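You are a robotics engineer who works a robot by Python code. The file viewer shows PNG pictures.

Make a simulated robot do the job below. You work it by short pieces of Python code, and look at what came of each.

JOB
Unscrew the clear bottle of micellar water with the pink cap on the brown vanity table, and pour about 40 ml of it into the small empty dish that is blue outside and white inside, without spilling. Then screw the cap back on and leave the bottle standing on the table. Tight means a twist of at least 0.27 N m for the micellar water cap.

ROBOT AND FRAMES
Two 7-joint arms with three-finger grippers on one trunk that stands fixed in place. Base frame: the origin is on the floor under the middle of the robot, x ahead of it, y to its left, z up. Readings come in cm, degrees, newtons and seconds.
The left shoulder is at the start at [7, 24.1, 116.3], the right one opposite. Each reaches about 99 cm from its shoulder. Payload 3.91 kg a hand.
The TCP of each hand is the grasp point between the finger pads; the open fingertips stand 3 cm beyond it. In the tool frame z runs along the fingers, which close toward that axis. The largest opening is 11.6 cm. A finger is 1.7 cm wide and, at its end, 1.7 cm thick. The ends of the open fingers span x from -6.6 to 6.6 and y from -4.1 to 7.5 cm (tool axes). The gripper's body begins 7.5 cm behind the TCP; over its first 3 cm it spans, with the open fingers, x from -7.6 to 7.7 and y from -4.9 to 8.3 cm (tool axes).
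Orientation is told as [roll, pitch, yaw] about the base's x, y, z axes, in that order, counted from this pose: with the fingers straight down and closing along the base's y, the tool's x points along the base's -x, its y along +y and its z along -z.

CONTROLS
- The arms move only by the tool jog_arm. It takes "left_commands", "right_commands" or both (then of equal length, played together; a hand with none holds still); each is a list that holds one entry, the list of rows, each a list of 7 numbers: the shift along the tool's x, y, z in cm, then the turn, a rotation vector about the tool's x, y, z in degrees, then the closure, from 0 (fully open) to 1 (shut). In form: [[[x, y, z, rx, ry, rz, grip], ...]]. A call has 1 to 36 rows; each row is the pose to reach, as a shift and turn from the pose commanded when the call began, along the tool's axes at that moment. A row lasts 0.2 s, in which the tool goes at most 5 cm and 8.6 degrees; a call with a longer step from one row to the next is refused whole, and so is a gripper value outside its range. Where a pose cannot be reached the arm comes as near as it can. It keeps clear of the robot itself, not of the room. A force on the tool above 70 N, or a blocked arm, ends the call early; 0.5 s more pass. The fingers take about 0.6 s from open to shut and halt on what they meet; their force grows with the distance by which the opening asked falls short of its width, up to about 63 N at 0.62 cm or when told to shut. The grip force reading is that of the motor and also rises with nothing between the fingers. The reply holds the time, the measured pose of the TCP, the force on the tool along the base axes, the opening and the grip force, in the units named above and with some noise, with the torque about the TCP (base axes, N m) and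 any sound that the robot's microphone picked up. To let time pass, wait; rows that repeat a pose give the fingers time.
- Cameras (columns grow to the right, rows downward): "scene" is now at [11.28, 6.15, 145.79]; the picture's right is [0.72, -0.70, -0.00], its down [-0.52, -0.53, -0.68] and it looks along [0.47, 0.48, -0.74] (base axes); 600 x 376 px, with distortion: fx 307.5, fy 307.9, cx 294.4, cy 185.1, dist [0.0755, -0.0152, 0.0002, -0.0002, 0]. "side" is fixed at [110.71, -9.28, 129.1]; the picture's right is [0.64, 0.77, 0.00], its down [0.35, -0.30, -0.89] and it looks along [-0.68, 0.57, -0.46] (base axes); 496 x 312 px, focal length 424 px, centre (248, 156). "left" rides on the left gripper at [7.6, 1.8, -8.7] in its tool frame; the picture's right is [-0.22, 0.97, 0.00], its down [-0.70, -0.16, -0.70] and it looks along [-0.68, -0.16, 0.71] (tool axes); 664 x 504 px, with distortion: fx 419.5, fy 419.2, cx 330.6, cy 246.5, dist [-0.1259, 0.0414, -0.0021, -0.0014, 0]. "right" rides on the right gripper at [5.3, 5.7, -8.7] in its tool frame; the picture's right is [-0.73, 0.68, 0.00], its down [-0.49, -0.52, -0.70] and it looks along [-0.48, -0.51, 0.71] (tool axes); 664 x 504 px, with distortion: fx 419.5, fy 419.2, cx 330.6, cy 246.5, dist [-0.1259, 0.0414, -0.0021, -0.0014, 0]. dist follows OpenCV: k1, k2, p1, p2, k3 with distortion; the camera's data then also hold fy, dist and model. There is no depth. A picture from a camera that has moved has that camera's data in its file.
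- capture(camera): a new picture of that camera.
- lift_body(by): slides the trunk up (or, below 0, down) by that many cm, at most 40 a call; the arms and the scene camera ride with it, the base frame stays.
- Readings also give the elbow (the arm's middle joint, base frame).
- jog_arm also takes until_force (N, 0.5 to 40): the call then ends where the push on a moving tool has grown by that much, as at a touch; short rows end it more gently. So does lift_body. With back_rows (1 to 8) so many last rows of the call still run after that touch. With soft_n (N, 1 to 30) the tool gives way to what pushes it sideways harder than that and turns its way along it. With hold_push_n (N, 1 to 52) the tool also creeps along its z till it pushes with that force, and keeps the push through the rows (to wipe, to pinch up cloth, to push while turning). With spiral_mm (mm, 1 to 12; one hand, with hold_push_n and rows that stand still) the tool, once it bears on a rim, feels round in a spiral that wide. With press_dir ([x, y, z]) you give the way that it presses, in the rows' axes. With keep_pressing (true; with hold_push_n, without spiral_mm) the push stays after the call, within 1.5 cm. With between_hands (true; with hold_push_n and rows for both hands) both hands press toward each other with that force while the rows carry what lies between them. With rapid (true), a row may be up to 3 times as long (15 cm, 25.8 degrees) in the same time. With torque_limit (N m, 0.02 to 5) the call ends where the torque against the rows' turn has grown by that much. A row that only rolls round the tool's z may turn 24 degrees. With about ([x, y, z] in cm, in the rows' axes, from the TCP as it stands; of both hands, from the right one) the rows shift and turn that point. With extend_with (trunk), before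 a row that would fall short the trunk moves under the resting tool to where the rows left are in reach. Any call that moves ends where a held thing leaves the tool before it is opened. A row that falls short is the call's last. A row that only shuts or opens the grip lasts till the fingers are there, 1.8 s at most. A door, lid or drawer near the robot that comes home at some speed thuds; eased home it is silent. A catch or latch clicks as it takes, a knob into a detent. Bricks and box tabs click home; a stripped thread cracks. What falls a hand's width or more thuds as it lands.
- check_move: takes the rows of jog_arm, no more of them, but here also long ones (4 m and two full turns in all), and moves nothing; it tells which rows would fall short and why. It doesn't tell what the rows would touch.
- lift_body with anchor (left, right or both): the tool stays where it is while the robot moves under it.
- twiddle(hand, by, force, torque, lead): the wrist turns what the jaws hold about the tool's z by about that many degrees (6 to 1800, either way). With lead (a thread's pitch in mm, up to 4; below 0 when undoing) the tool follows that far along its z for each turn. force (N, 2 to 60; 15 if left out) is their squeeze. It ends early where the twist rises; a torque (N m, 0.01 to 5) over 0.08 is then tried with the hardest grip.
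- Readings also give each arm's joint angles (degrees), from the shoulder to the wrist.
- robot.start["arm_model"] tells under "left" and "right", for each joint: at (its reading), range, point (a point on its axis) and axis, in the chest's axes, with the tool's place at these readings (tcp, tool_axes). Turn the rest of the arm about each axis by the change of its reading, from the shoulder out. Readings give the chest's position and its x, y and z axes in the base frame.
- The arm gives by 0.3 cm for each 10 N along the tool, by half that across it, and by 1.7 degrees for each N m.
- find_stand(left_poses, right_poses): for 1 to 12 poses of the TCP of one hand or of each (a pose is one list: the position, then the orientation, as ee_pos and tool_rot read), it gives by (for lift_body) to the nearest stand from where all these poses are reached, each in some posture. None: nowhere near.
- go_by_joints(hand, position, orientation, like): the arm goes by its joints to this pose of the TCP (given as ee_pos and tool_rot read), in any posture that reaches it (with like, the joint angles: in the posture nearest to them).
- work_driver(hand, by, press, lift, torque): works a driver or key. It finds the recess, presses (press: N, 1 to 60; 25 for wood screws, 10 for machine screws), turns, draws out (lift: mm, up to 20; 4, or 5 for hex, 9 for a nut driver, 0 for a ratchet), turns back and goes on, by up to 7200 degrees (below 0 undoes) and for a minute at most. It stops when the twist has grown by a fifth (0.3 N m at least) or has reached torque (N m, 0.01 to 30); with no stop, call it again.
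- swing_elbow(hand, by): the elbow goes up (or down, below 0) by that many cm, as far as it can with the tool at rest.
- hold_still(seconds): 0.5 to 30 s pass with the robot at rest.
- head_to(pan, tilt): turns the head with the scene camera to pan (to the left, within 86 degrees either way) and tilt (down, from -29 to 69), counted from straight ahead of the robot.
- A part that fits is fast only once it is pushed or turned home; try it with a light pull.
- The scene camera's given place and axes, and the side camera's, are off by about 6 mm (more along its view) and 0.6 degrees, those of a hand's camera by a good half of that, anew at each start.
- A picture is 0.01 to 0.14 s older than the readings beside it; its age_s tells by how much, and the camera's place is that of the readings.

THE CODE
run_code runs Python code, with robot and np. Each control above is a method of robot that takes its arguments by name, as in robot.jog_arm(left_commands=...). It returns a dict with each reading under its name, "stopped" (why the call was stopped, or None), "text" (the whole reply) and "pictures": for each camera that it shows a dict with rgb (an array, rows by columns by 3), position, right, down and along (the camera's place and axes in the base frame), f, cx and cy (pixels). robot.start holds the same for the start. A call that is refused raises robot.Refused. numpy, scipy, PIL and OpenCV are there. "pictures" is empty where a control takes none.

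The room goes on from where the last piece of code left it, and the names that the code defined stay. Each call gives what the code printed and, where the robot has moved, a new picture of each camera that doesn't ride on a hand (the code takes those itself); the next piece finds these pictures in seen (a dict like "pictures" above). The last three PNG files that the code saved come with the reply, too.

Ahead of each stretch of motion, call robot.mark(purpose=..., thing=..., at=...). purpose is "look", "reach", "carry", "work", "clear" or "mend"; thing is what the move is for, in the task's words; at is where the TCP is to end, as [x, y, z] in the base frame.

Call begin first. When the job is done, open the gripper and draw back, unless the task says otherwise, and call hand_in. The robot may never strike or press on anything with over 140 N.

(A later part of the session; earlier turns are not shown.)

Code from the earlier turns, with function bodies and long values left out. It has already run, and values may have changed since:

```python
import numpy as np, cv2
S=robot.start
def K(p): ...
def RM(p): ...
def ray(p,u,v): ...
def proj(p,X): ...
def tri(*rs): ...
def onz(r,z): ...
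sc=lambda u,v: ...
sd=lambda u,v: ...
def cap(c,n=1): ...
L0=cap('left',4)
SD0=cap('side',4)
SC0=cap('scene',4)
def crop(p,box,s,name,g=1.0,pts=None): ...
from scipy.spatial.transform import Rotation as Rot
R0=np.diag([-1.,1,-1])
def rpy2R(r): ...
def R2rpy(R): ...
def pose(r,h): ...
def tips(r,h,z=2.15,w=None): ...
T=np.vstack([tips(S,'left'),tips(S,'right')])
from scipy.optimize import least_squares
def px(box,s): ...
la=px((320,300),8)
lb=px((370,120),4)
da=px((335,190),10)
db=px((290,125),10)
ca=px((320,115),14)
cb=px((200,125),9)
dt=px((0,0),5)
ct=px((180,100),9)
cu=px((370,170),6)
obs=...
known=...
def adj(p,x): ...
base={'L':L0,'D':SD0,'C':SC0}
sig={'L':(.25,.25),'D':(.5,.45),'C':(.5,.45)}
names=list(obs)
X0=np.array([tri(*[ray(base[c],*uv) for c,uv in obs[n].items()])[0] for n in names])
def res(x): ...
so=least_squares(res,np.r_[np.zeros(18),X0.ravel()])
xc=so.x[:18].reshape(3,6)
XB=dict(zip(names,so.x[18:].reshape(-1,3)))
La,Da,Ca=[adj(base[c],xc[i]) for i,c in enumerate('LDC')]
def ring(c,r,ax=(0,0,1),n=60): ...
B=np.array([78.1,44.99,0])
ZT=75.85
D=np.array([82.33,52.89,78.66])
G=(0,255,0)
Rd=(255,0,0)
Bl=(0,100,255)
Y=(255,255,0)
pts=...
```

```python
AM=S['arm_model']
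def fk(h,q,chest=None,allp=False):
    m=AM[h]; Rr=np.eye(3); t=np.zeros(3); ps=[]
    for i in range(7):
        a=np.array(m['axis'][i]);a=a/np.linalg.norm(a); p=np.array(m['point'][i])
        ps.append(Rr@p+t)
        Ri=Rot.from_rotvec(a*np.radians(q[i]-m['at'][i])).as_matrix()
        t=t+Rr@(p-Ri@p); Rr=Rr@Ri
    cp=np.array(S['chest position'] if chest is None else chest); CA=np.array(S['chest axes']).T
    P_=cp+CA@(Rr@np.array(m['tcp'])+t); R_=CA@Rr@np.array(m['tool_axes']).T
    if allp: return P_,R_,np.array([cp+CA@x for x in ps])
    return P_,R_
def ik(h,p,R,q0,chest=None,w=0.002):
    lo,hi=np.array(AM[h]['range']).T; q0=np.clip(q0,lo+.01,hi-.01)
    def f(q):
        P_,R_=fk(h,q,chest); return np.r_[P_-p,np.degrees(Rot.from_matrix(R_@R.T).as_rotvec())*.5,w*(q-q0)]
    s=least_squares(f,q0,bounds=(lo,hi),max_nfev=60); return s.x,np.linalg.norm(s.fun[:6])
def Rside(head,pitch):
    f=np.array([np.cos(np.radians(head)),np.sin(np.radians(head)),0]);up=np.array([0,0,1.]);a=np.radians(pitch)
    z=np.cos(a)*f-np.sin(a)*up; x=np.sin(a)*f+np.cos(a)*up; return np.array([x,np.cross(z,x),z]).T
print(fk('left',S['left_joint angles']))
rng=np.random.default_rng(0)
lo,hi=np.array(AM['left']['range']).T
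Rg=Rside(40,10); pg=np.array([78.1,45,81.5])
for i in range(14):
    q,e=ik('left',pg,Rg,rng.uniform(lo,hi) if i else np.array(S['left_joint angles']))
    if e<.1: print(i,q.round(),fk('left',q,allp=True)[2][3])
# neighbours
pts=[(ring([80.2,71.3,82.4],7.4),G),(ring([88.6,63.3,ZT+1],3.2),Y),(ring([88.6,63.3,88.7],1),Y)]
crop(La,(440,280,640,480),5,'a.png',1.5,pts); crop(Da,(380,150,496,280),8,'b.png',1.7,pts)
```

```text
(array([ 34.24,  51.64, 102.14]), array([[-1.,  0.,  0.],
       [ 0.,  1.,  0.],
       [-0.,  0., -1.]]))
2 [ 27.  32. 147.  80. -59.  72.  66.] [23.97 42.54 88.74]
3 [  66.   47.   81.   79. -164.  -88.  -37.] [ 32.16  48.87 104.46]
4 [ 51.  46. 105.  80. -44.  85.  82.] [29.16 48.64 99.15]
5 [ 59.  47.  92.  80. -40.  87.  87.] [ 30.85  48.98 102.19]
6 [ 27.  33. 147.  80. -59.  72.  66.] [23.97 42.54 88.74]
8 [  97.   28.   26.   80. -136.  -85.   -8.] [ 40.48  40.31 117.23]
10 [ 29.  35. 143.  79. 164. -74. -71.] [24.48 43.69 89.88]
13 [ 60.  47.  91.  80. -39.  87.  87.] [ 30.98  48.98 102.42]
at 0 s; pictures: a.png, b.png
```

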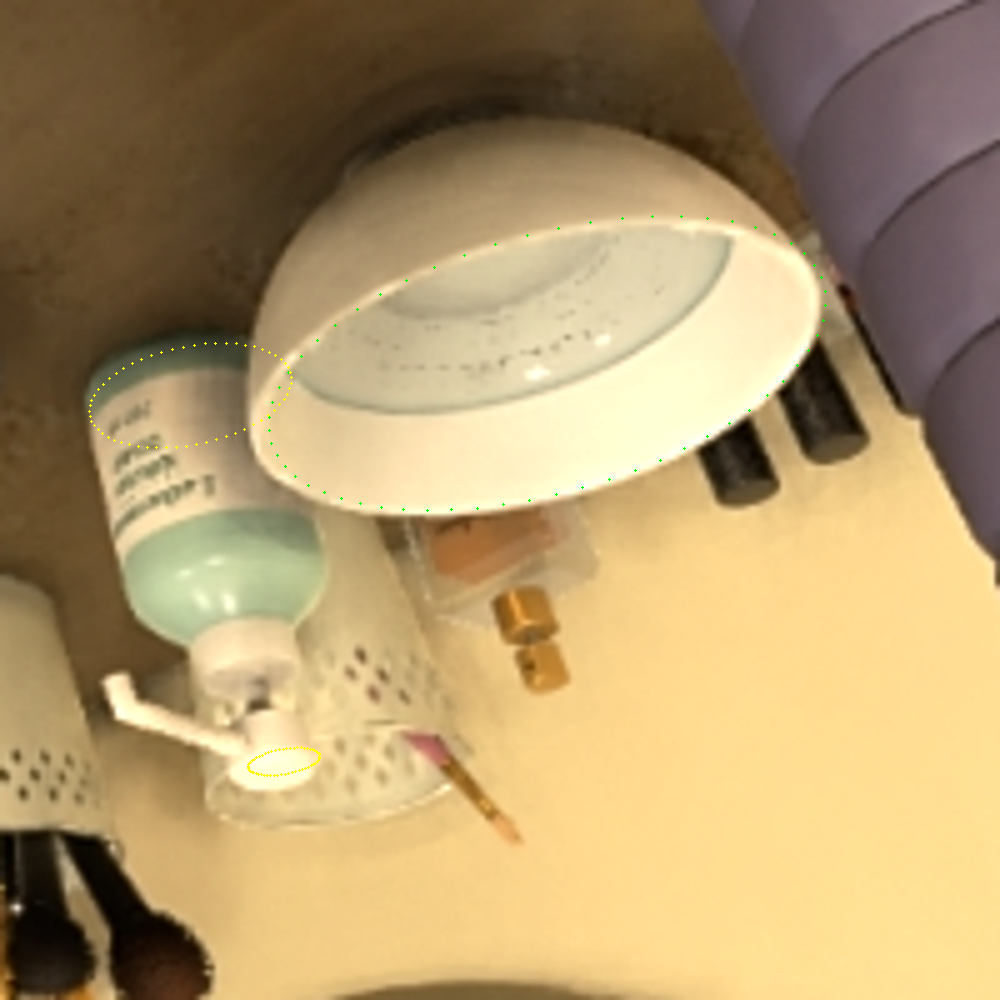

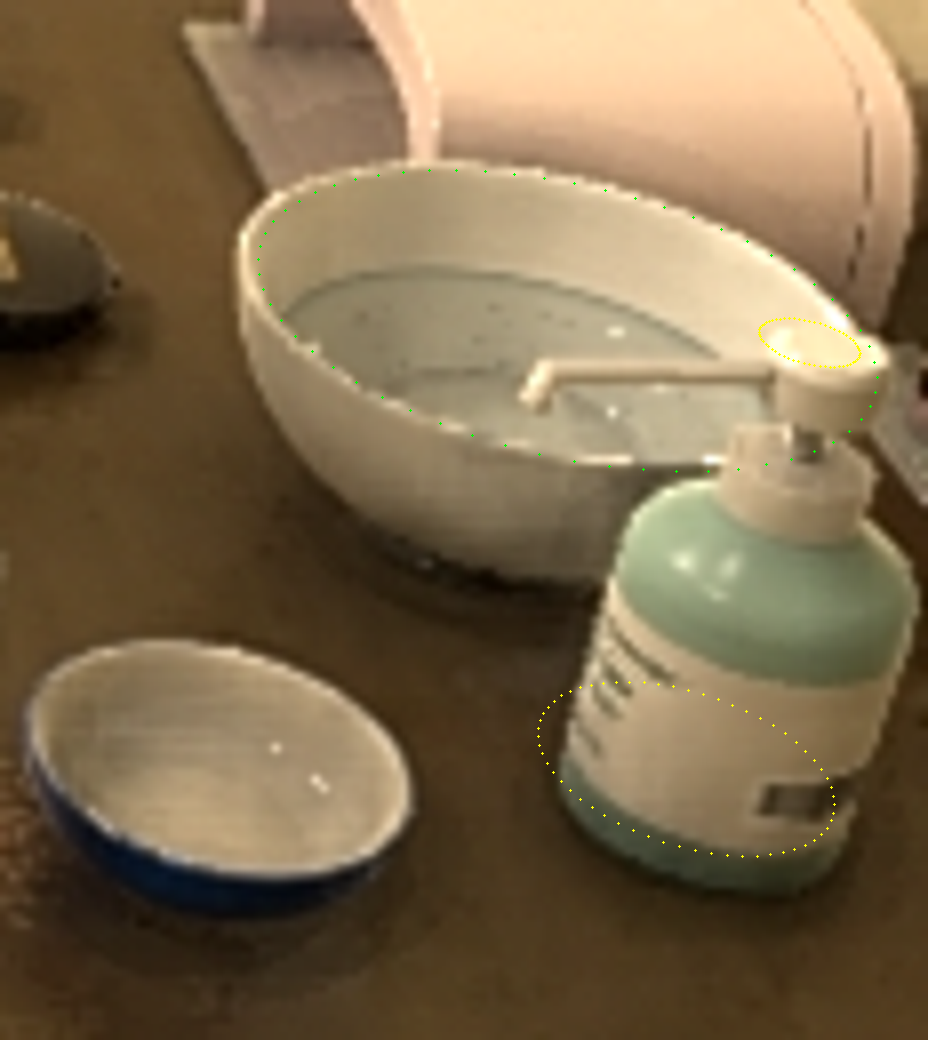

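```python
print('spout',tri(ray(La,*px((440,280),5)(118,686)),ray(Da,*px((380,150),8)(542,372))))
CMD={h:pose(S,h) for h in('left','right')}
def rv(v): return Rot.from_rotvec(np.radians(v)).as_matrix()
def torv(R): return np.degrees(Rot.from_matrix(R).as_rotvec())
def ease(n,a=.25):
    t=np.arange(1,n+1)/n; tt=np.linspace(0,1,2001); v=np.clip(np.minimum(tt,1-tt)/a,0,1); v=.5-.5*np.cos(np.pi*v); s=np.cumsum(v); s/=s[-1]; return np.interp(t,tt,s)
def bez(ps,s):
    ps=[np.array(p,float) for p in ps]
    while len(ps)>1: ps=[a+(b-a)*s for a,b in zip(ps,ps[1:])]
    return ps[0]
def slerp(Ra,Rb,s): return Ra@rv(torv(Ra.T@Rb)*s)
def rows(h,path,start=None):
    p0,Q=start or CMD[h]; out=[]; prev=np.zeros(3)
    for p,R,g in path:
        v=torv(Q.T@R); a=np.linalg.norm(v)
        if a>1e-6:
            c=[v/a*(a+360*k) for k in(-2,-1,0,1)]; v=min(c,key=lambda x:np.linalg.norm(x-prev))
        prev=v; out.append([float(x) for x in np.r_[Q.T@(p-p0),v,g]])
    return [out]
def steps(h,path):
    ps=[CMD[h]]+[(p,R) for p,R,g in path]
    return max(np.linalg.norm(b[0]-a[0]) for a,b in zip(ps,ps[1:])),max(np.linalg.norm(torv(a[1].T@b[1])) for a,b in zip(ps,ps[1:]))
def simq(h,path,q,every=3):
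    q=np.array(q,float)
    for i,(p,R,g) in enumerate(path):
        q,e=ik(h,p,R,q)
        if i%every==0 or i==len(path)-1 or e>.1: print(i,p.round(1),q.round(),round(e,2),fk(h,q,allp=True)[2][3].round())
    return q
clo=lambda w:1-w/11.6
Rg=Rside(45,7); HC=5.8
pg=B+[0,0,ZT+HC]-Rg@np.array([0,1.05,0.6]); ppre=pg-10*Rg[:,2]+[0,0,.5]
print(pg,ppre,np.linalg.norm(torv(CMD['left'][1].T@Rg)),torv(Rg@CMD['left'][1].T))
p0,Q=CMD['left']
path1=[(bez([p0,p0+[14,-6,-2],ppre-9*Rg[:,2]+[0,0,4],ppre],s),slerp(Q,Rg,s),clo(7.9)*s) for s in ease(30,.22)]
print(steps('left',path1)); q=simq('left',path1,S['left_joint angles'])
print(robot.check_move(left_commands=rows('left',path1+[(pg,Rg,.3)]))['text'])
```

```text
spout (array([84.77, 58.96, 87.65]), [0.22, 0.22])
[76.94 45.31 81.72] [69.92 38.29 83.44] 146.59901323194438 [  93.57   38.86 -105.95]
(np.float64(2.2022197714698915), np.float64(6.264915095382261))
0 [ 34.6  51.7 102.1] [160.  -2. -51. 127.  37. -51. -52.] 0.0 [ 22.  25. 150.]
3 [ 36.3  50.9 101.7] [158.  -5. -47. 127.  36. -49. -53.] 0.0 [ 23.  23. 150.]
6 [ 41.2  48.4 100.5] [151. -15. -39. 126.  33. -42. -54.] 0.0 [ 27.  17. 147.]
9 [46.6 45.3 98.4] [145. -23. -31. 123.  21. -35. -47.] 0.0 [ 29.  11. 143.]
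12 [51.8 42.3 95.8] [142. -23. -19. 118. -16. -34. -17.] 0.0 [ 31.  11. 141.]
15 [56.7 39.6 92.9] [134. -23. -12. 112. -43. -42.   5.] 0.0 [ 34.  10. 138.]
18 [61.2 37.6 90. ] [126. -23.  -9. 106. -61. -52.  15.] 0.0 [ 37.  10. 134.]
21 [65.1 36.7 87.2] [117. -23.  -9. 101. -75. -61.  19.] 0.0 [ 39.  10. 129.]
24 [68.3 37.2 84.7] [108. -23. -14.  97. -89. -67.  21.] 0.0 [ 41.  10. 124.]
27 [69.8 38.2 83.5] [104. -23. -18.  96. -97. -69.  23.] 0.0 [ 41.  11. 122.]
29 [69.9 38.3 83.4] [104. -23. -18.  96. -98. -69.  23.] 0.0 [ 41.  11. 121.]
every row is in reach
at 0 s; pictures: scene, side
```

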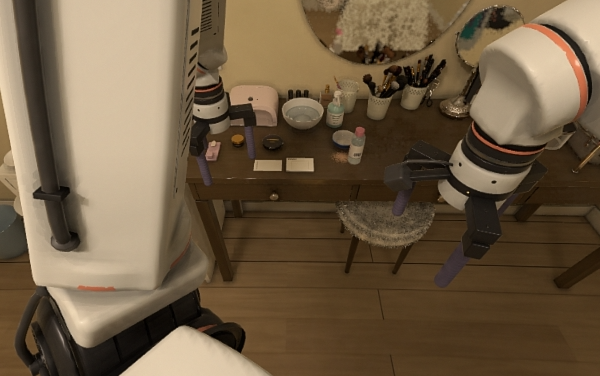

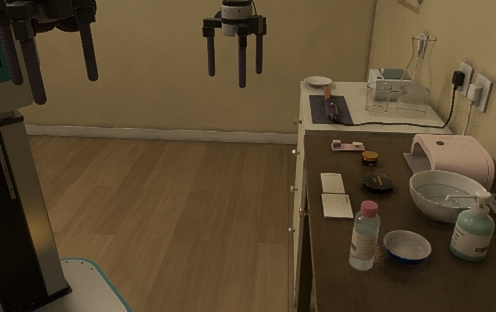

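```python
def ike(h,p,R,q0,el,chest=None):
    lo,hi=np.array(AM[h]['range']).T; q0=np.clip(q0,lo+.01,hi-.01)
    def f(q):
        P_,R_,ps=fk(h,q,chest,True); return np.r_[P_-p,np.degrees(Rot.from_matrix(R_@R.T).as_rotvec())*.5,.01*(ps[3]-el)]
    s=least_squares(f,q0,bounds=(lo,hi),max_nfev=100); return s.x,np.linalg.norm(s.fun[:6])
def hv(a): return np.array([np.cos(np.radians(a)),np.sin(np.radians(a)),0])
Rp=rv(hv(60)*85)@Rside(48,7); pp=np.array([76,56,83.])
keys={'pre':(ppre,Rg),'grasp':(pg,Rg),'hand':(np.array([58,20,90.]),Rside(10,7)),'pour':(pp,Rp)}
for q0 in ([97,28,26,80,-136,-85,-8],[97,28,26,80,-15,85,115]):
  for el in ([35,28,135],[35,50,120]):
    print('--',el)
    for k,(p,R) in keys.items():
        q,e=ike('left',p,R,np.array(q0,float),np.array(el)); print(k,q.round(),round(e,2),fk('left',q,allp=True)[2][3].round())
        if k=='pre':
            qs=np.array(S['left_joint angles']); print('   line',[fk('left',qs+(q-qs)*s)[0].round().tolist() for s in(.2,.4,.6,.8)])
r=robot.check_move(left_commands=rows('left',path1+[(pg,Rg,.3),(pg+[-3,-3,6],Rg,.3),(*keys['hand'],.3),(pg+[-3,3,8],Rside(48,7),.3),(pp,Rp,.3)])); print(r)
```

```text
-- [35, 28, 135]
pre [ 106.    5.    6.   96. -108.  -96.   16.] 0.0 [ 43.  27. 124.]
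   line [[32.0, 52.0, 99.0], [36.0, 56.0, 98.0], [46.0, 57.0, 95.0], [59.0, 51.0, 90.0]]
grasp [ 100.    7.    1.   79. -115.  -80.    7.] 0.0 [ 44.  29. 120.]
hand [ 117.    5.   15.  130. -124. -122.   30.] 0.0 [ 41.  26. 130.]
pour [ 99.   9.  -4.  66. -92. -70. -97.] 0.0 [ 44.  30. 119.]
-- [35, 50, 120]
pre [  90.   37.   45.   96. -130. -118.   -3.] 0.0 [ 38.  45. 114.]
   line [[31.0, 49.0, 95.0], [35.0, 51.0, 89.0], [46.0, 49.0, 82.0], [60.0, 43.0, 79.0]]
grasp [  88.   36.   44.   79. -140.  -97.  -14.] 0.0 [ 38.  44. 113.]
hand [  96.   41.   42.  130. -151. -122.  -10.] 0.0 [ 36.  47. 117.]
pour [  88.   36.   45.   66. -121.  -96. -106.] 0.0 [ 38.  44. 113.]
-- [35, 28, 135]
pre [106.   5.   6.  96.  14.  96. 138.] 0.0 [ 43.  27. 124.]
   line [[46.0, 55.0, 98.0], [58.0, 54.0, 93.0], [67.0, 49.0, 89.0], [71.0, 43.0, 86.0]]
grasp [100.   7.   1.  79.  19.  80. 142.] 0.0 [ 44.  29. 120.]
hand [117.   5.  15. 130. -28. 122. 126.] 0.0 [ 41.  26. 130.]
pour [99.  9. -4. 66. 50. 70. 44.] 0.0 [ 44.  30. 119.]
-- [35, 50, 120]
pre [ 90.  37.  45.  96. -29. 118.  97.] 0.0 [ 38.  45. 114.]
   line [[47.0, 51.0, 91.0], [59.0, 43.0, 82.0], [68.0, 34.0, 79.0], [72.0, 32.0, 82.0]]
grasp [ 88.  36.  44.  79. -19.  97. 107.] 0.0 [ 38.  44. 113.]
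hand [ 96.  41.  42. 130. -56. 122.  86.] 0.0 [ 36.  47. 117.]
pour [88. 36. 45. 66.  1. 96. 16.] 0.0 [ 38.  44. 113.]
{'stopped': None, 'text': 'every row is in reach', 'every row is in reach': '', 'pictures': {}}
at 0 s; pictures: scene, side
```

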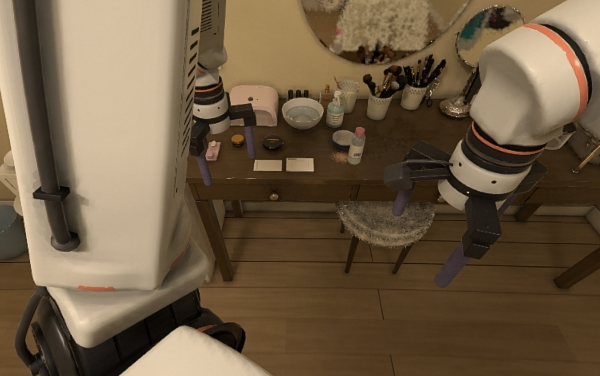

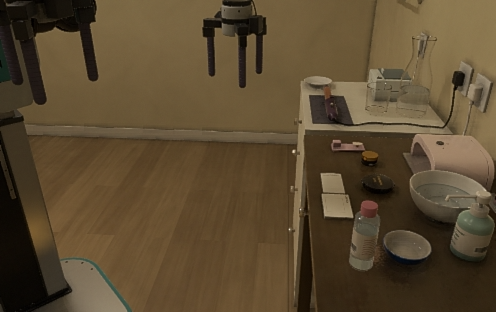

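```python
LAST={}
def go(left=None,right=None,show=True,**kw):
    a={}
    if left: a['left_commands']=rows('left',left)
    if right: a['right_commands']=rows('right',right)
    r=robot.jog_arm(**a,**kw); LAST['r']=r
    for h,pth in(('left',left),('right',right)):
        if pth: CMD[h]=(pth[-1][0],pth[-1][1]) if not r['stopped'] else pose(r,h)
    if show: print(r['text'])
    for h in CMD:
        p,R=pose(r,h); print(h,'err',p-CMD[h][0],torv(R@CMD[h][1].T))
    return r
robot.mark(purpose='reach',thing='bottle of micellar water',at=[float(x) for x in pg])
r=go(left=path1)
# hand camera correction, in the tool frame
Rs=pose(S,'left')[1]; dL=(Rs.T@xc[0,:3],Rs.T@xc[0,3:])
def capL(n=2):
    p=cap('left',n); R=pose(LAST['r'],'left')[1]; return adj(p,np.r_[R@dL[0],R@dL[1]])
def capD(n=3): return adj(cap('side',n),xc[1])
L1=capL()
pts=[(ring(B+[0,0,88.7],1.36),G),(ring(B+[0,0,86.95],1.36),G),(ring(B+[0,0,ZT],2.12),Rd),(ring(B+[0,0,85.6],2.12),Rd),(ring(B+[0,0,83.5],1.97),Bl),(ring(D,4.15),G),(tips(r,'left'),Y)]
crop(L1,(0,0,664,504),2,'a.png',1.4,pts)
```

```text
time: 10.9
left_ee_pos: [69.83, 38.07, 83.62]
left_tool_rot: [1.0, 82.9, -134.1]
left_wrist_force: [-0.9, -0.3, -0.2]
left_torque: [0.06, -0.01, 0.01]
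left_grip_width: 7.93
left_grip_force: 0.0
left_joint angles: [107.8, -2.7, 0.1, 97.1, -104.5, -89.9, 19.1]
left_elbow: [43.01, 22.5, 124.6]
right_ee_pos: [42.65, 8.22, 110.96]
right_tool_rot: [-0.2, 0.2, 0.0]
right_wrist_force: [0.2, -0.6, 0.1]
right_torque: [-0.02, 0.03, -0.02]
right_grip_width: 11.61
right_grip_force: 0.1
right_joint angles: [126.1, 14.7, 80.9, 106.1, 93.7, 98.5, -123.9]
right_elbow: [37.03, -30.33, 137.24]
left joints allow a turn about the tool's z of: [10.0, -200.0]
trunk travel left (down, up): [-70.0, 14.0]
chest position: [0.39, 0.08, 116.12]
chest axes: [[1.0, 0.0, -0.0042], [0.0, 1.0, -0.0006], [0.0042, 0.0006, 1.0]]
head pan, tilt: [45.8, 47.4]
left err [-0.09 -0.22  0.18] [-0.16 -0.02 -0.09]
right err [ 0.   -0.03  0.01] [-0.1 -0.   0. ]
at 11 s; pictures: scene, side, a.png
```

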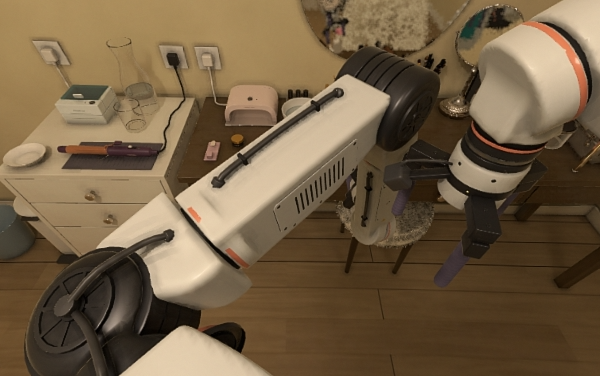

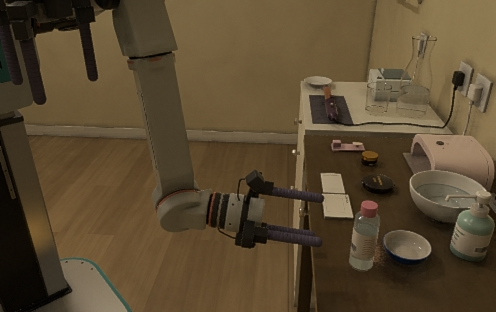

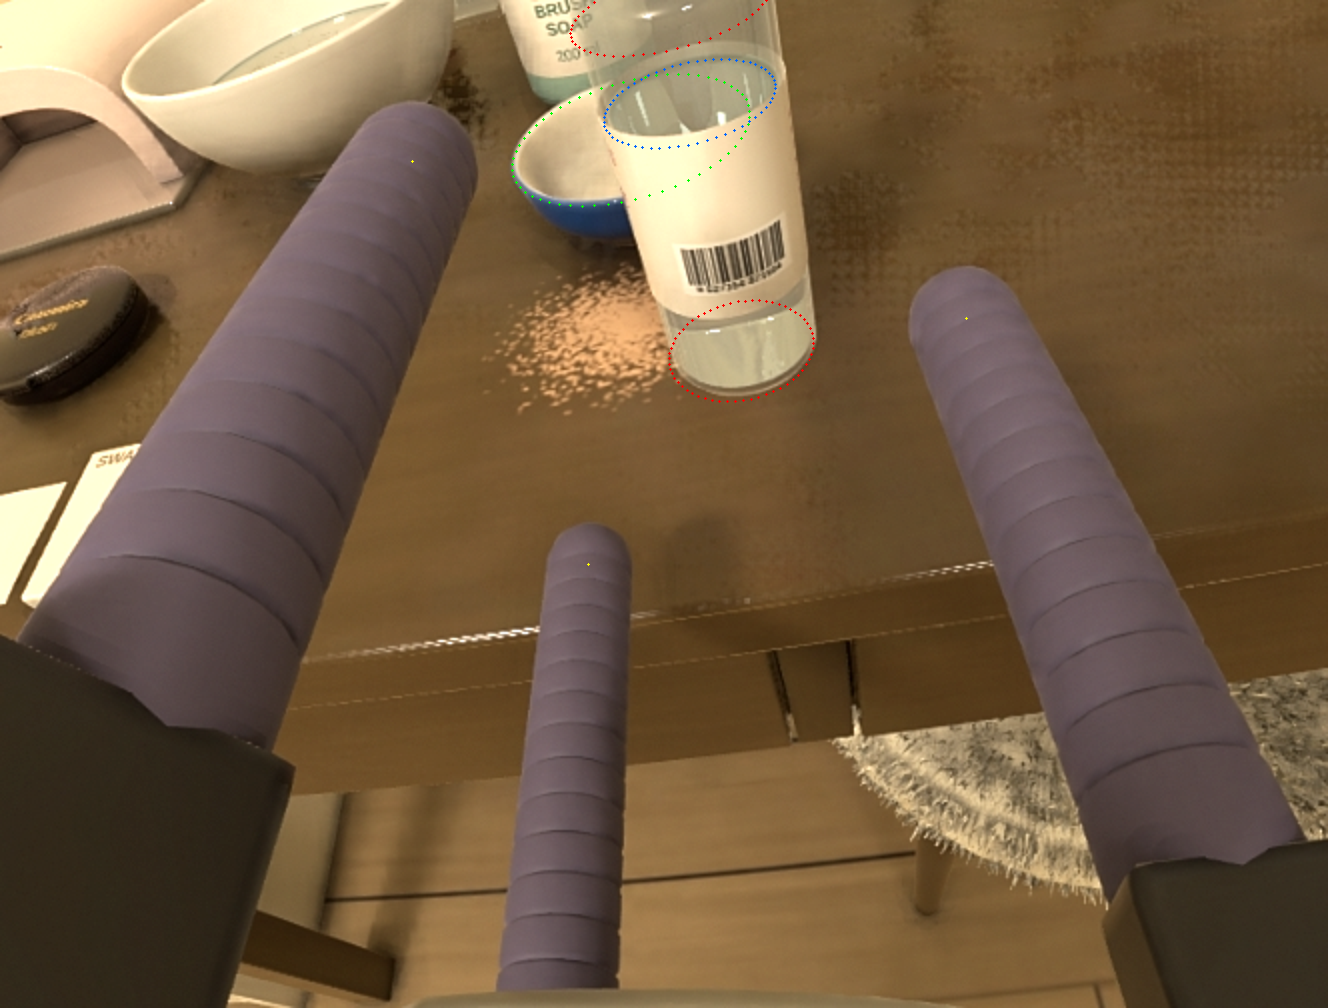

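```python
for a in (10,20,40,90,-90):
    print(a,robot.check_move(left_commands=[[[0,0,0,0,0,a,.32]]])['text'])
print(robot.check_move(left_commands=rows('left',[(pg,Rg,.3),(pg+[-3,-3,6],Rg,.3),(np.array([60,22,90.]),Rside(0,7),.3),(pg+[-3,3,8],Rside(48,7),.3),(pp,Rp,.3)]))['text'])
print(robot.check_move(left_commands=rows('left',[(pg,Rg,.3),(pg+[-3,3,8],Rside(48,7),.3),(pp,Rp,.3)]))['text'])
D1=capD()
crop(Da|{'rgb':D1['rgb']},(130,120,400,290),5,'a.png',1.7,[(tips(r,'left'),G)])
crop(L1,(270,0,430,220),6,'b.png',1.2,pts)
```

```text
10 every row is in reach
20 every row is in reach
40 every row is in reach
90 every row is in reach
-90 every row is in reach
every row is in reach
every row is in reach
at 11 s; pictures: scene, side, a.png, b.png
```

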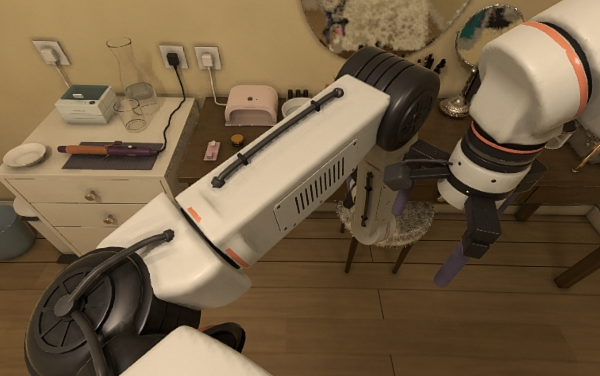

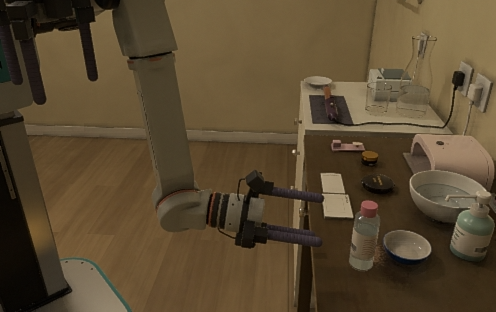

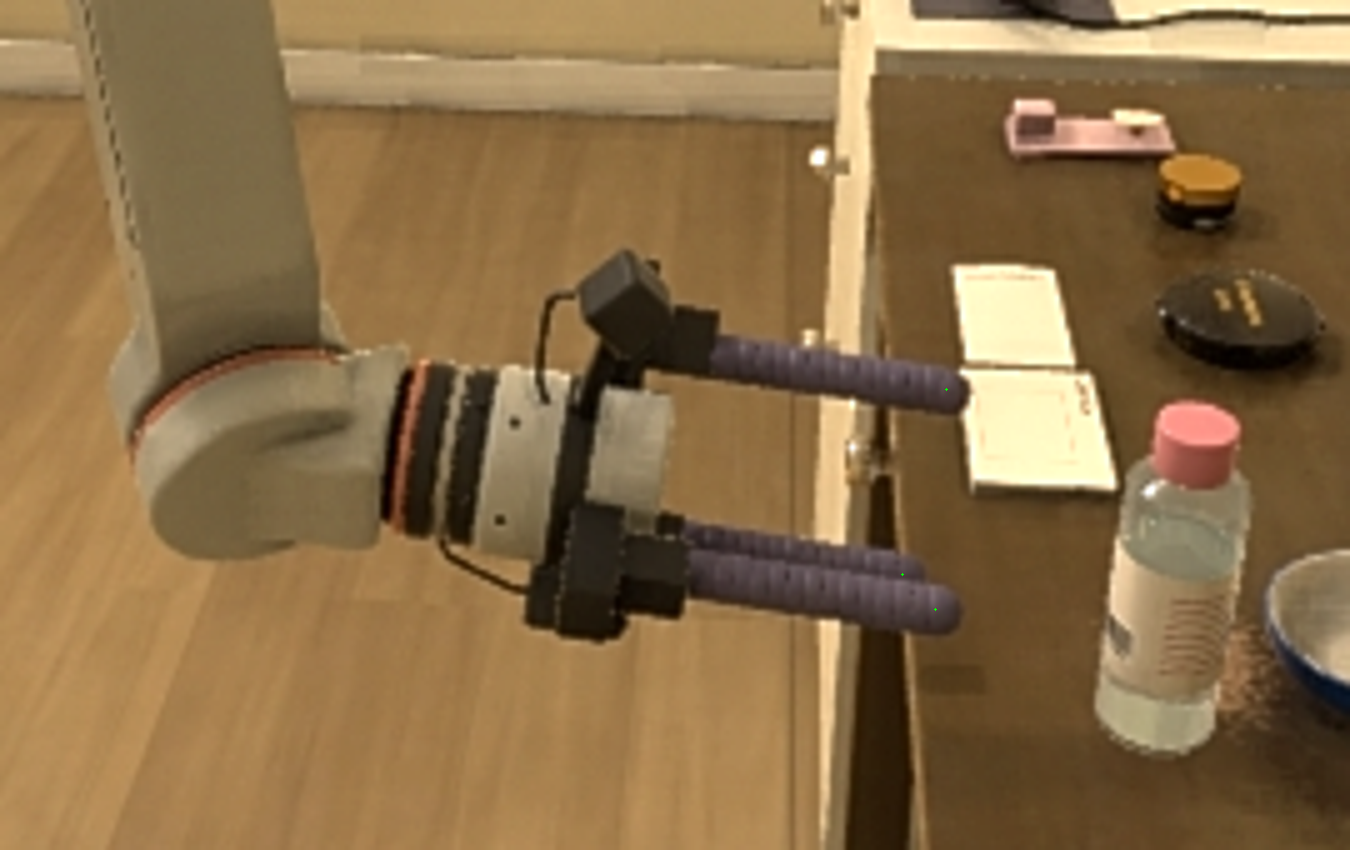

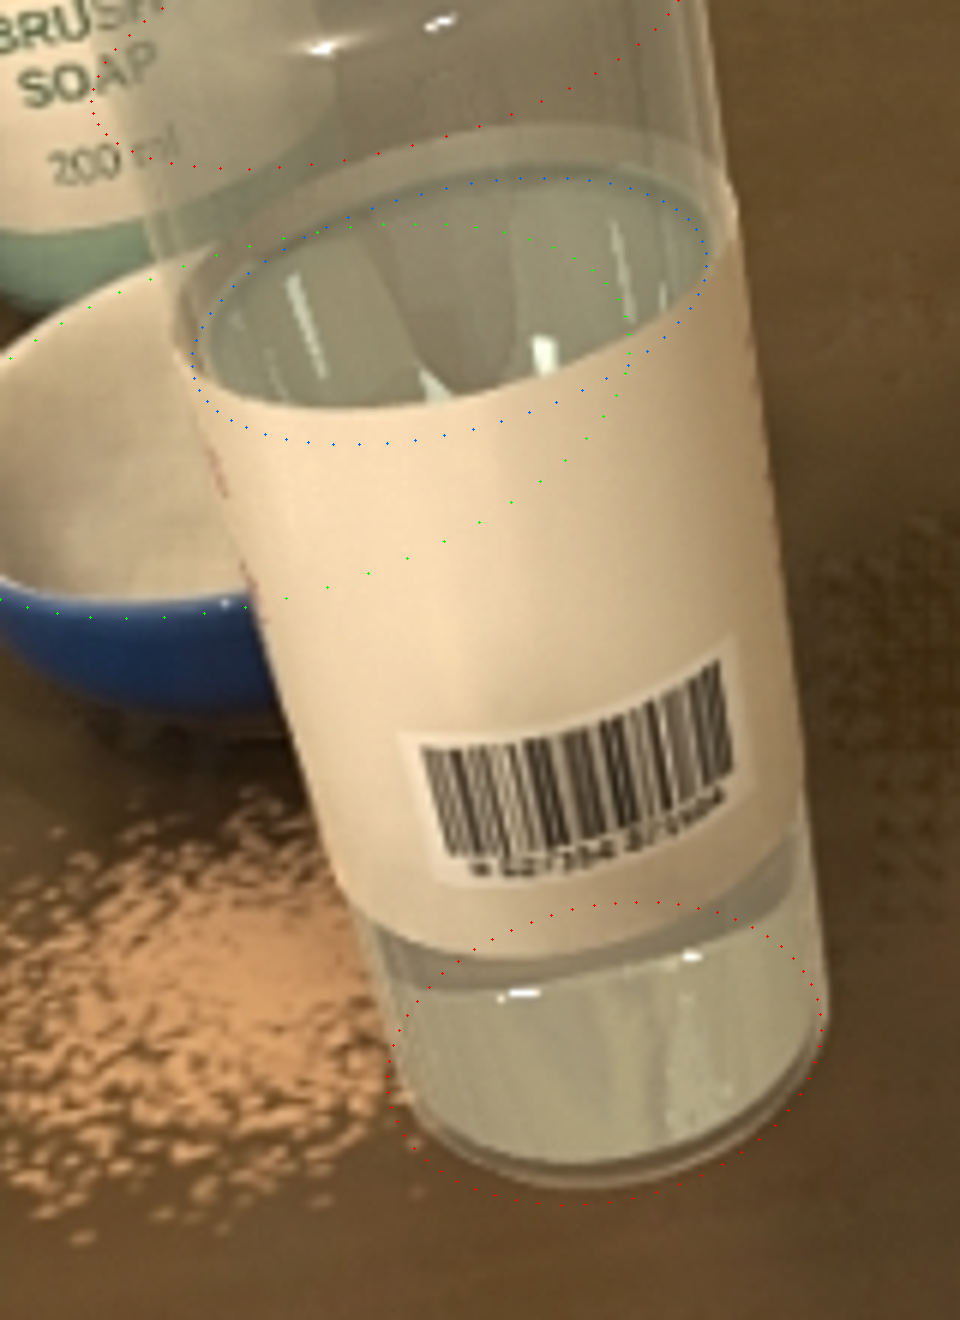

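```python
pg=pg+[0.03,0.03,-0.1]
p0,Q=CMD['left']
path=[(bez([p0,pg-4*Rg[:,2]*[1,1,0]+[0,0,.4],pg],s),Rg,clo(7.9)) for s in ease(10,.4)]
r=go(left=path)
L2=capL(); D2=capD()
pts=[(ring(B+[0,0,88.7],1.36),G),(ring(B+[0,0,86.95],1.36),G),(ring(B+[0,0,ZT],2.12),Rd),(ring(B+[0,0,85.6],2.12),Rd),(ring(B+[0,0,83.6],1.97),Bl),(ring(D,4.15),G),(tips(r,'left'),Y)]
crop(L2,(0,0,664,504),2,'a.png',1.2,pts)
crop(D2,(230,160,450,300),6,'b.png',1.7,[(tips(r,'left'),G)])
```

```text
time: 13.1
left_ee_pos: [76.97, 45.2, 81.89]
left_tool_rot: [1.3, 82.9, -133.8]
left_wrist_force: [-0.1, -0.4, 0.2]
left_torque: [-0.02, -0.03, 0.03]
left_grip_width: 7.93
left_grip_force: 0.0
left_joint angles: [100.8, 3.3, -3.6, 79.8, -113.2, -77.6, 9.6]
left_elbow: [44.07, 26.31, 120.29]
right_ee_pos: [42.66, 8.23, 110.95]
right_tool_rot: [-0.2, 0.2, 0.0]
right_wrist_force: [-0.8, 0.0, 0.1]
right_torque: [-0.01, -0.03, -0.01]
right_grip_width: 11.61
right_grip_force: 0.0
right_joint angles: [126.0, 14.7, 80.8, 106.3, 93.6, 98.3, -123.8]
right_elbow: [36.94, -30.5, 137.43]
left joints allow a turn about the tool's z of: [70.0, -200.0]
trunk travel left (down, up): [-70.0, 14.0]
chest position: [0.56, 0.12, 116.32]
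chest axes: [[1.0, 0.0, -0.0045], [0.0, 1.0, -0.0008], [0.0045, 0.0008, 1.0]]
head pan, tilt: [45.8, 47.4]
left err [ 0.   -0.14  0.27] [-0.18 -0.04 -0.09]
right err [ 0.01 -0.02  0.  ] [-0.1 -0.   0. ]
at 13 s; pictures: scene, side, a.png, b.png
```

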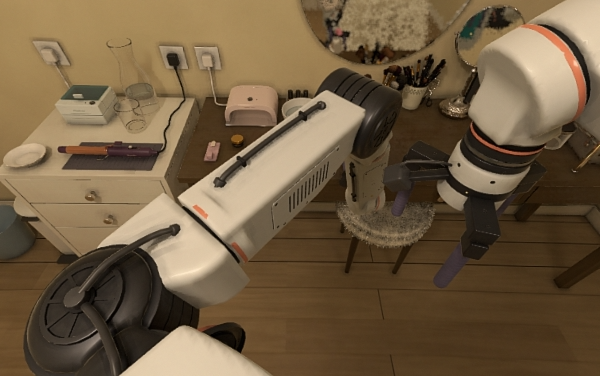

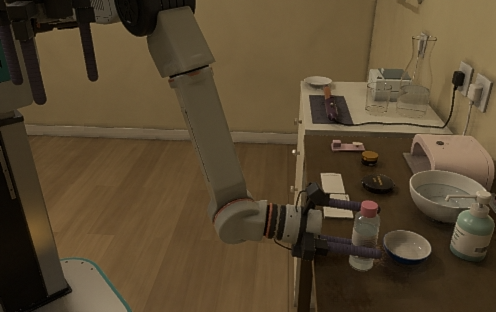

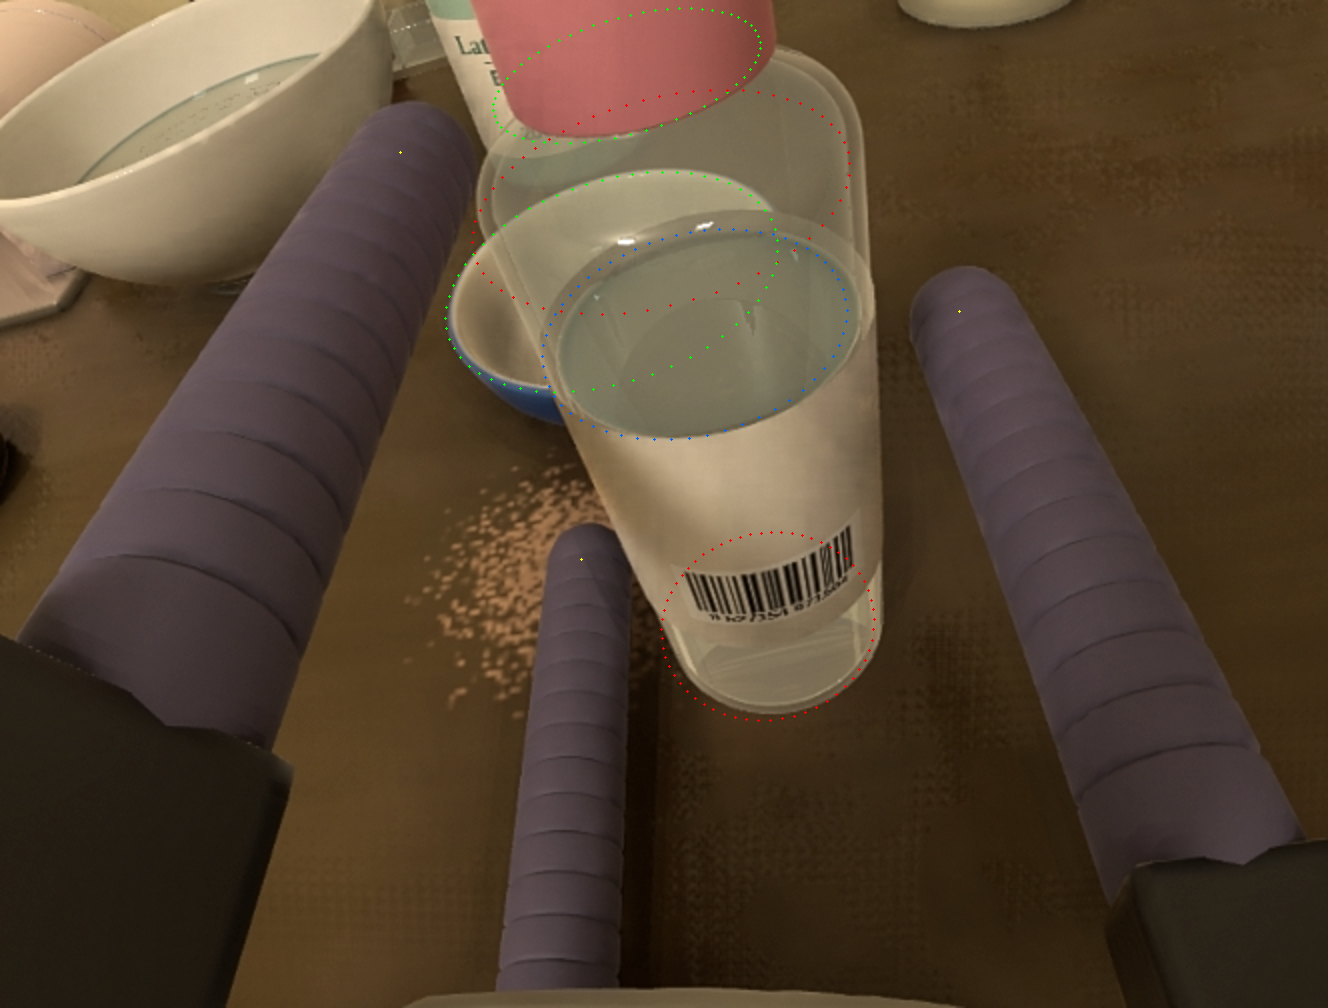

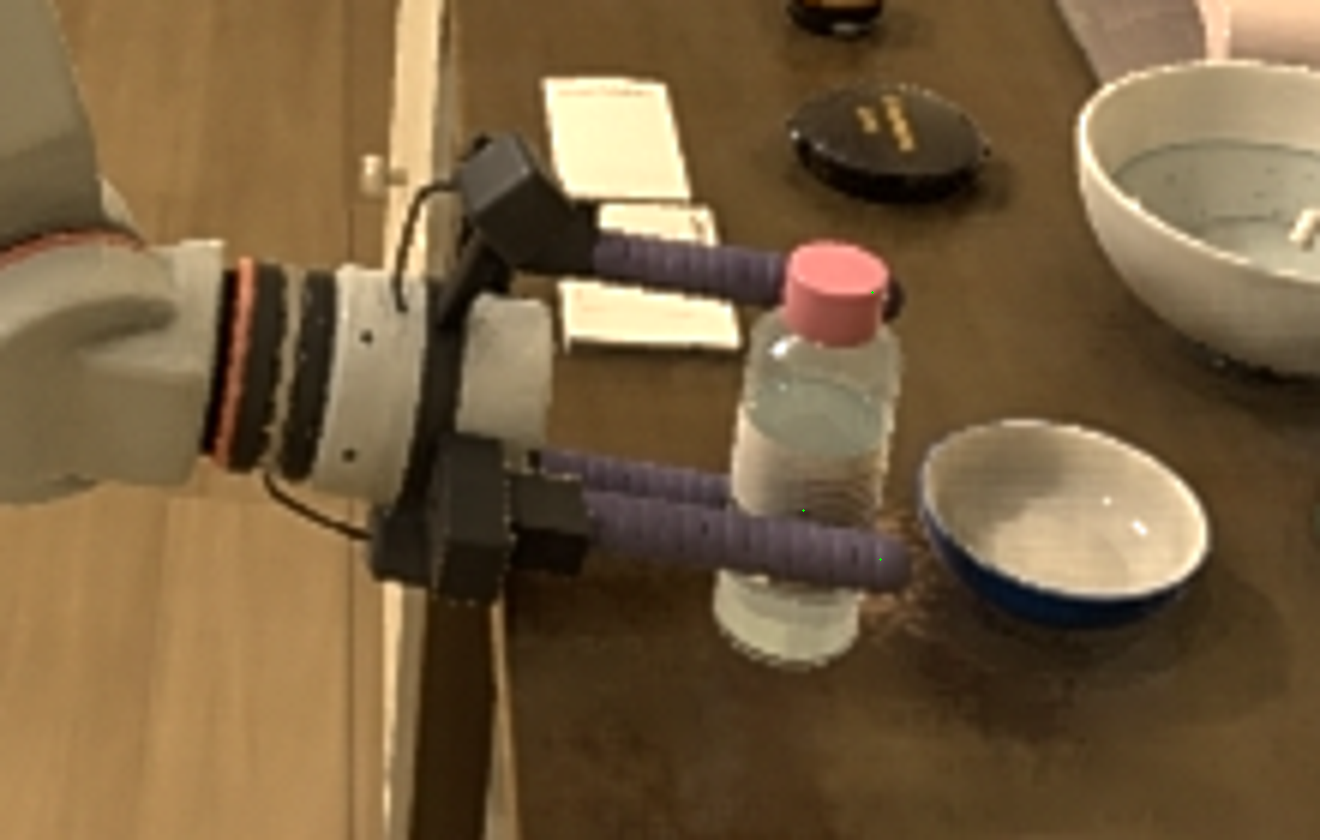

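```python
p0,Q=CMD['left']
GL=clo(5.8)
r=go(left=[(p0,Q,g) for g in (clo(7.2),clo(6.6),clo(6.2),GL,GL,GL)])
L3=capL(); D3=capD()
crop(L3,(0,0,664,504),2,'a.png',1.2,pts[:-1]+[(tips(r,'left'),Y)])
crop(D3,(230,160,450,300),6,'b.png',1.7,[(tips(r,'left'),G)])
```

```text
time: 14.7
left_ee_pos: [76.95, 45.19, 81.9]
left_tool_rot: [0.6, 83.2, -134.5]
left_wrist_force: [-0.8, -0.3, 0.6]
left_mean force: [-0.01, -0.1, 0.25]
left_torque: [-0.01, 0.05, -0.01]
left_grip_width: 5.83
left_grip_force: 2.6
left_joint angles: [100.7, 3.2, -3.7, 79.7, -113.1, -77.8, 9.7]
left_elbow: [44.0, 26.24, 119.84]
right_ee_pos: [42.66, 8.23, 110.95]
right_tool_rot: [-0.2, 0.2, 0.0]
right_wrist_force: [0.6, 0.0, 0.1]
right_mean force: [-0.01, -0.14, -0.31]
right_torque: [0.0, -0.02, 0.0]
right_grip_width: 11.61
right_grip_force: 0.0
right_joint angles: [126.0, 14.7, 80.8, 106.3, 93.6, 98.3, -123.8]
right_elbow: [36.94, -30.5, 137.43]
left joints allow a turn about the tool's z of: [70.0, -200.0]
trunk travel left (down, up): [-70.0, 14.0]
chest position: [0.55, 0.12, 116.32]
chest axes: [[1.0, 0.0, -0.0044], [0.0, 1.0, -0.0008], [0.0044, 0.0008, 1.0]]
head pan, tilt: [45.8, 47.4]
left err [-0.02 -0.15  0.28] [ 0.09 -0.19 -0.1 ]
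right err [ 0.01 -0.02  0.  ] [-0.1 -0.   0. ]
at 15 s; pictures: scene, side, a.png, b.png
```

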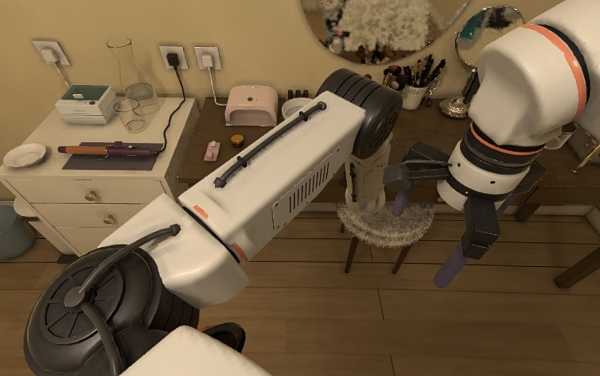

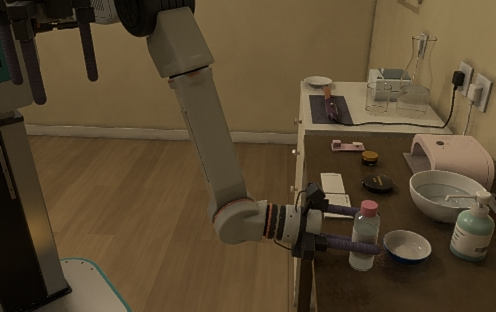

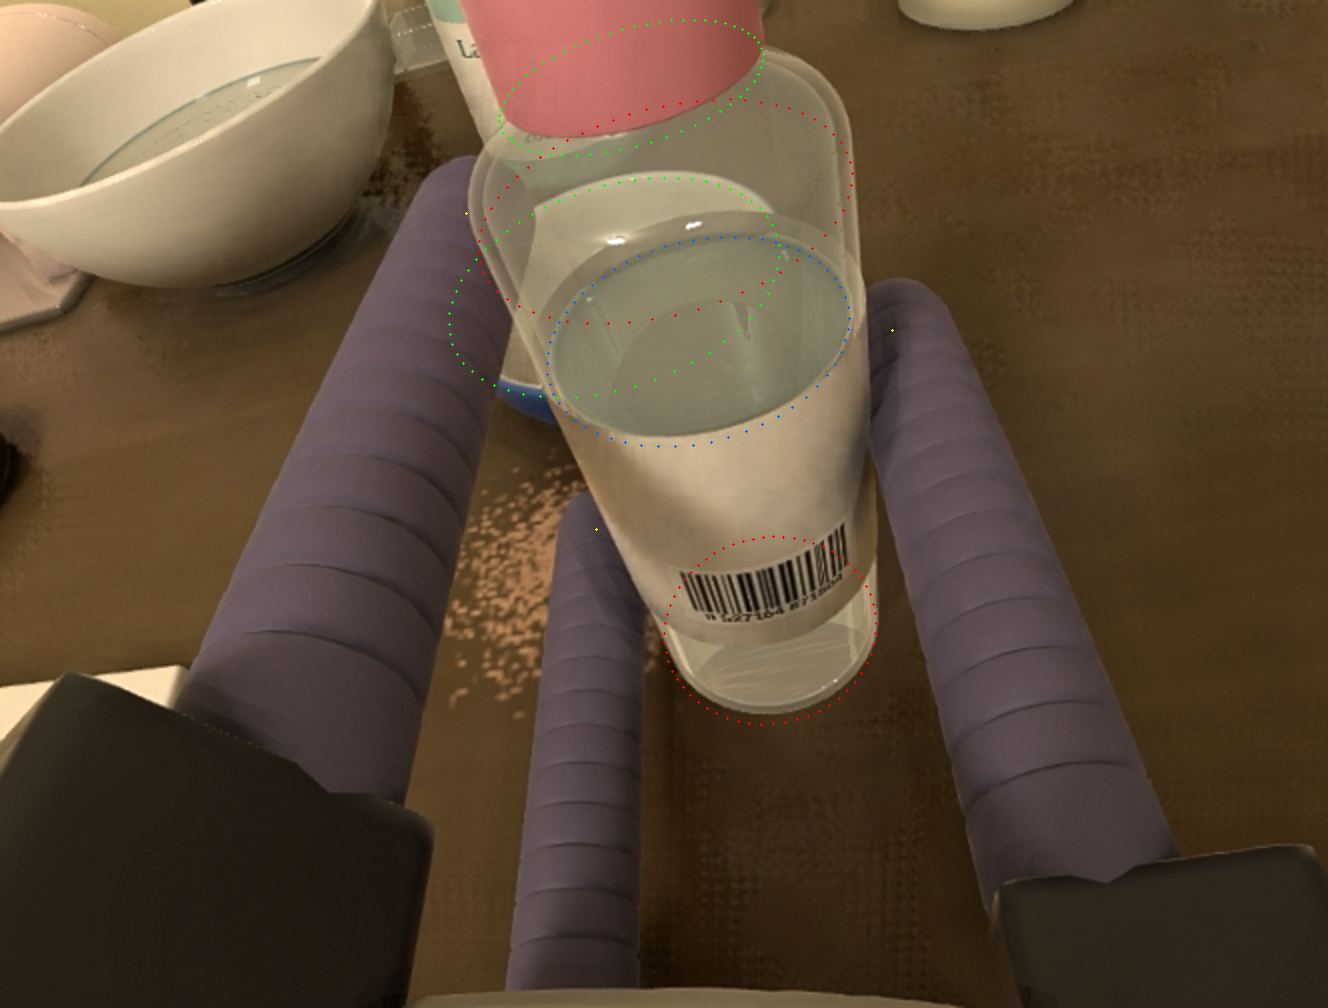

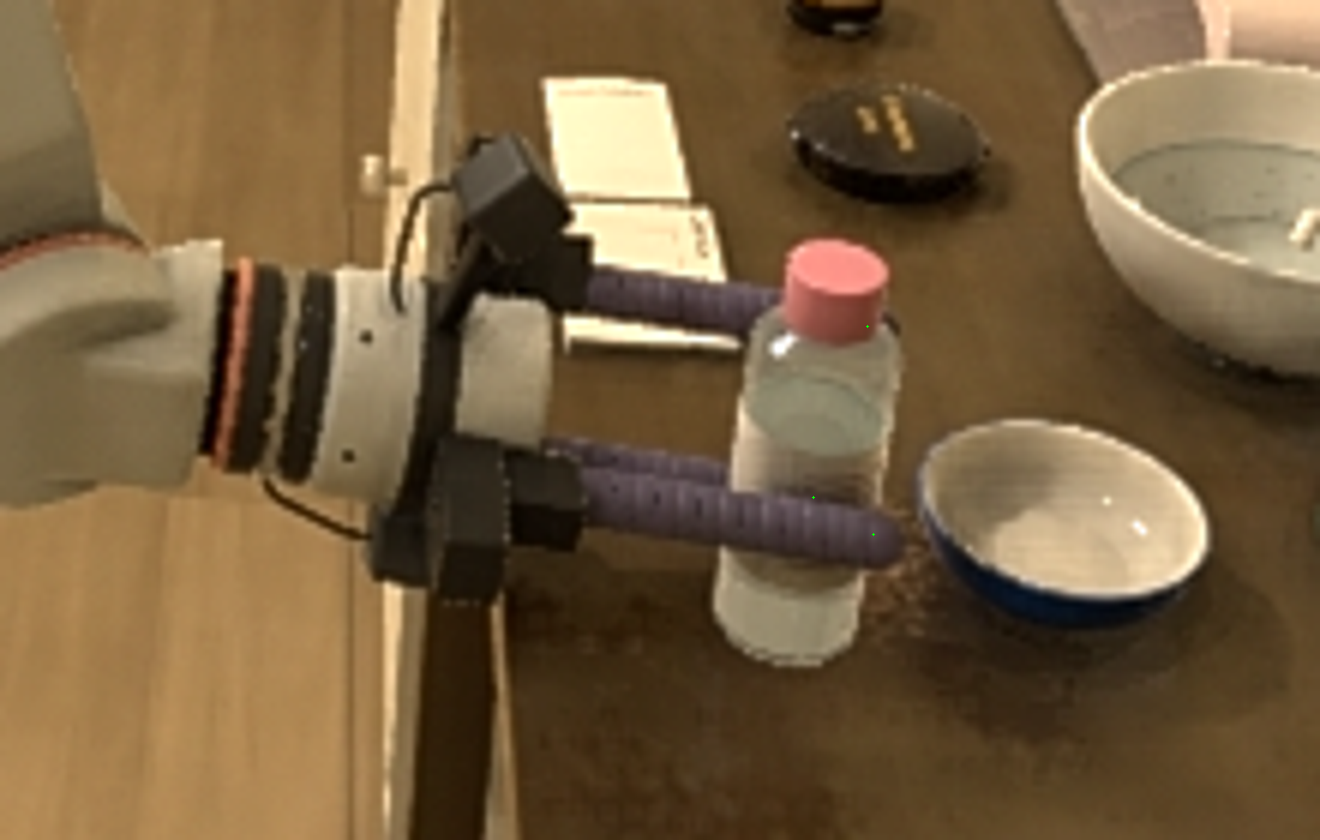

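```python
GL=clo(5.25)
r=go(left=[(p0,Q,GL)])
L3=capL(); D3=capD()
crop(L3,(0,0,664,504),2,'a.png',1.2,pts[:-1]+[(tips(r,'left'),Y)])
```

```text
time: 15.9
left_ee_pos: [76.94, 45.22, 81.91]
left_tool_rot: [-0.1, 83.0, -135.3]
left_wrist_force: [0.1, 0.3, 0.2]
left_mean force: [0.02, 0.21, 0.02]
left_torque: [0.01, 0.02, 0.02]
left_grip_width: 5.65
left_grip_force: 36.3
left_joint angles: [100.8, 3.2, -3.7, 79.8, -113.1, -77.6, 9.5]
left_elbow: [43.99, 26.29, 120.2]
right_ee_pos: [42.65, 8.24, 110.97]
right_tool_rot: [-0.2, 0.2, 0.0]
right_wrist_force: [0.2, -0.3, 0.5]
right_mean force: [-0.08, -0.08, 0.07]
right_torque: [0.0, 0.0, -0.03]
right_grip_width: 11.61
right_grip_force: 0.0
right_joint angles: [126.0, 14.7, 80.8, 106.3, 93.6, 98.3, -123.8]
right_elbow: [36.94, -30.5, 137.43]
left joints allow a turn about the tool's z of: [70.0, -200.0]
trunk travel left (down, up): [-70.0, 14.0]
chest position: [0.55, 0.13, 116.33]
chest axes: [[1.0, 0.0, -0.0044], [-0.0001, 1.0, -0.0008], [0.0044, 0.0008, 1.0]]
head pan, tilt: [45.8, 47.4]
left err [-0.03 -0.12  0.29] [ 0.01  0.01 -0.2 ]
right err [ 0.   -0.01  0.02] [-0.1 -0.   0. ]
at 16 s; pictures: scene, side, a.png
```

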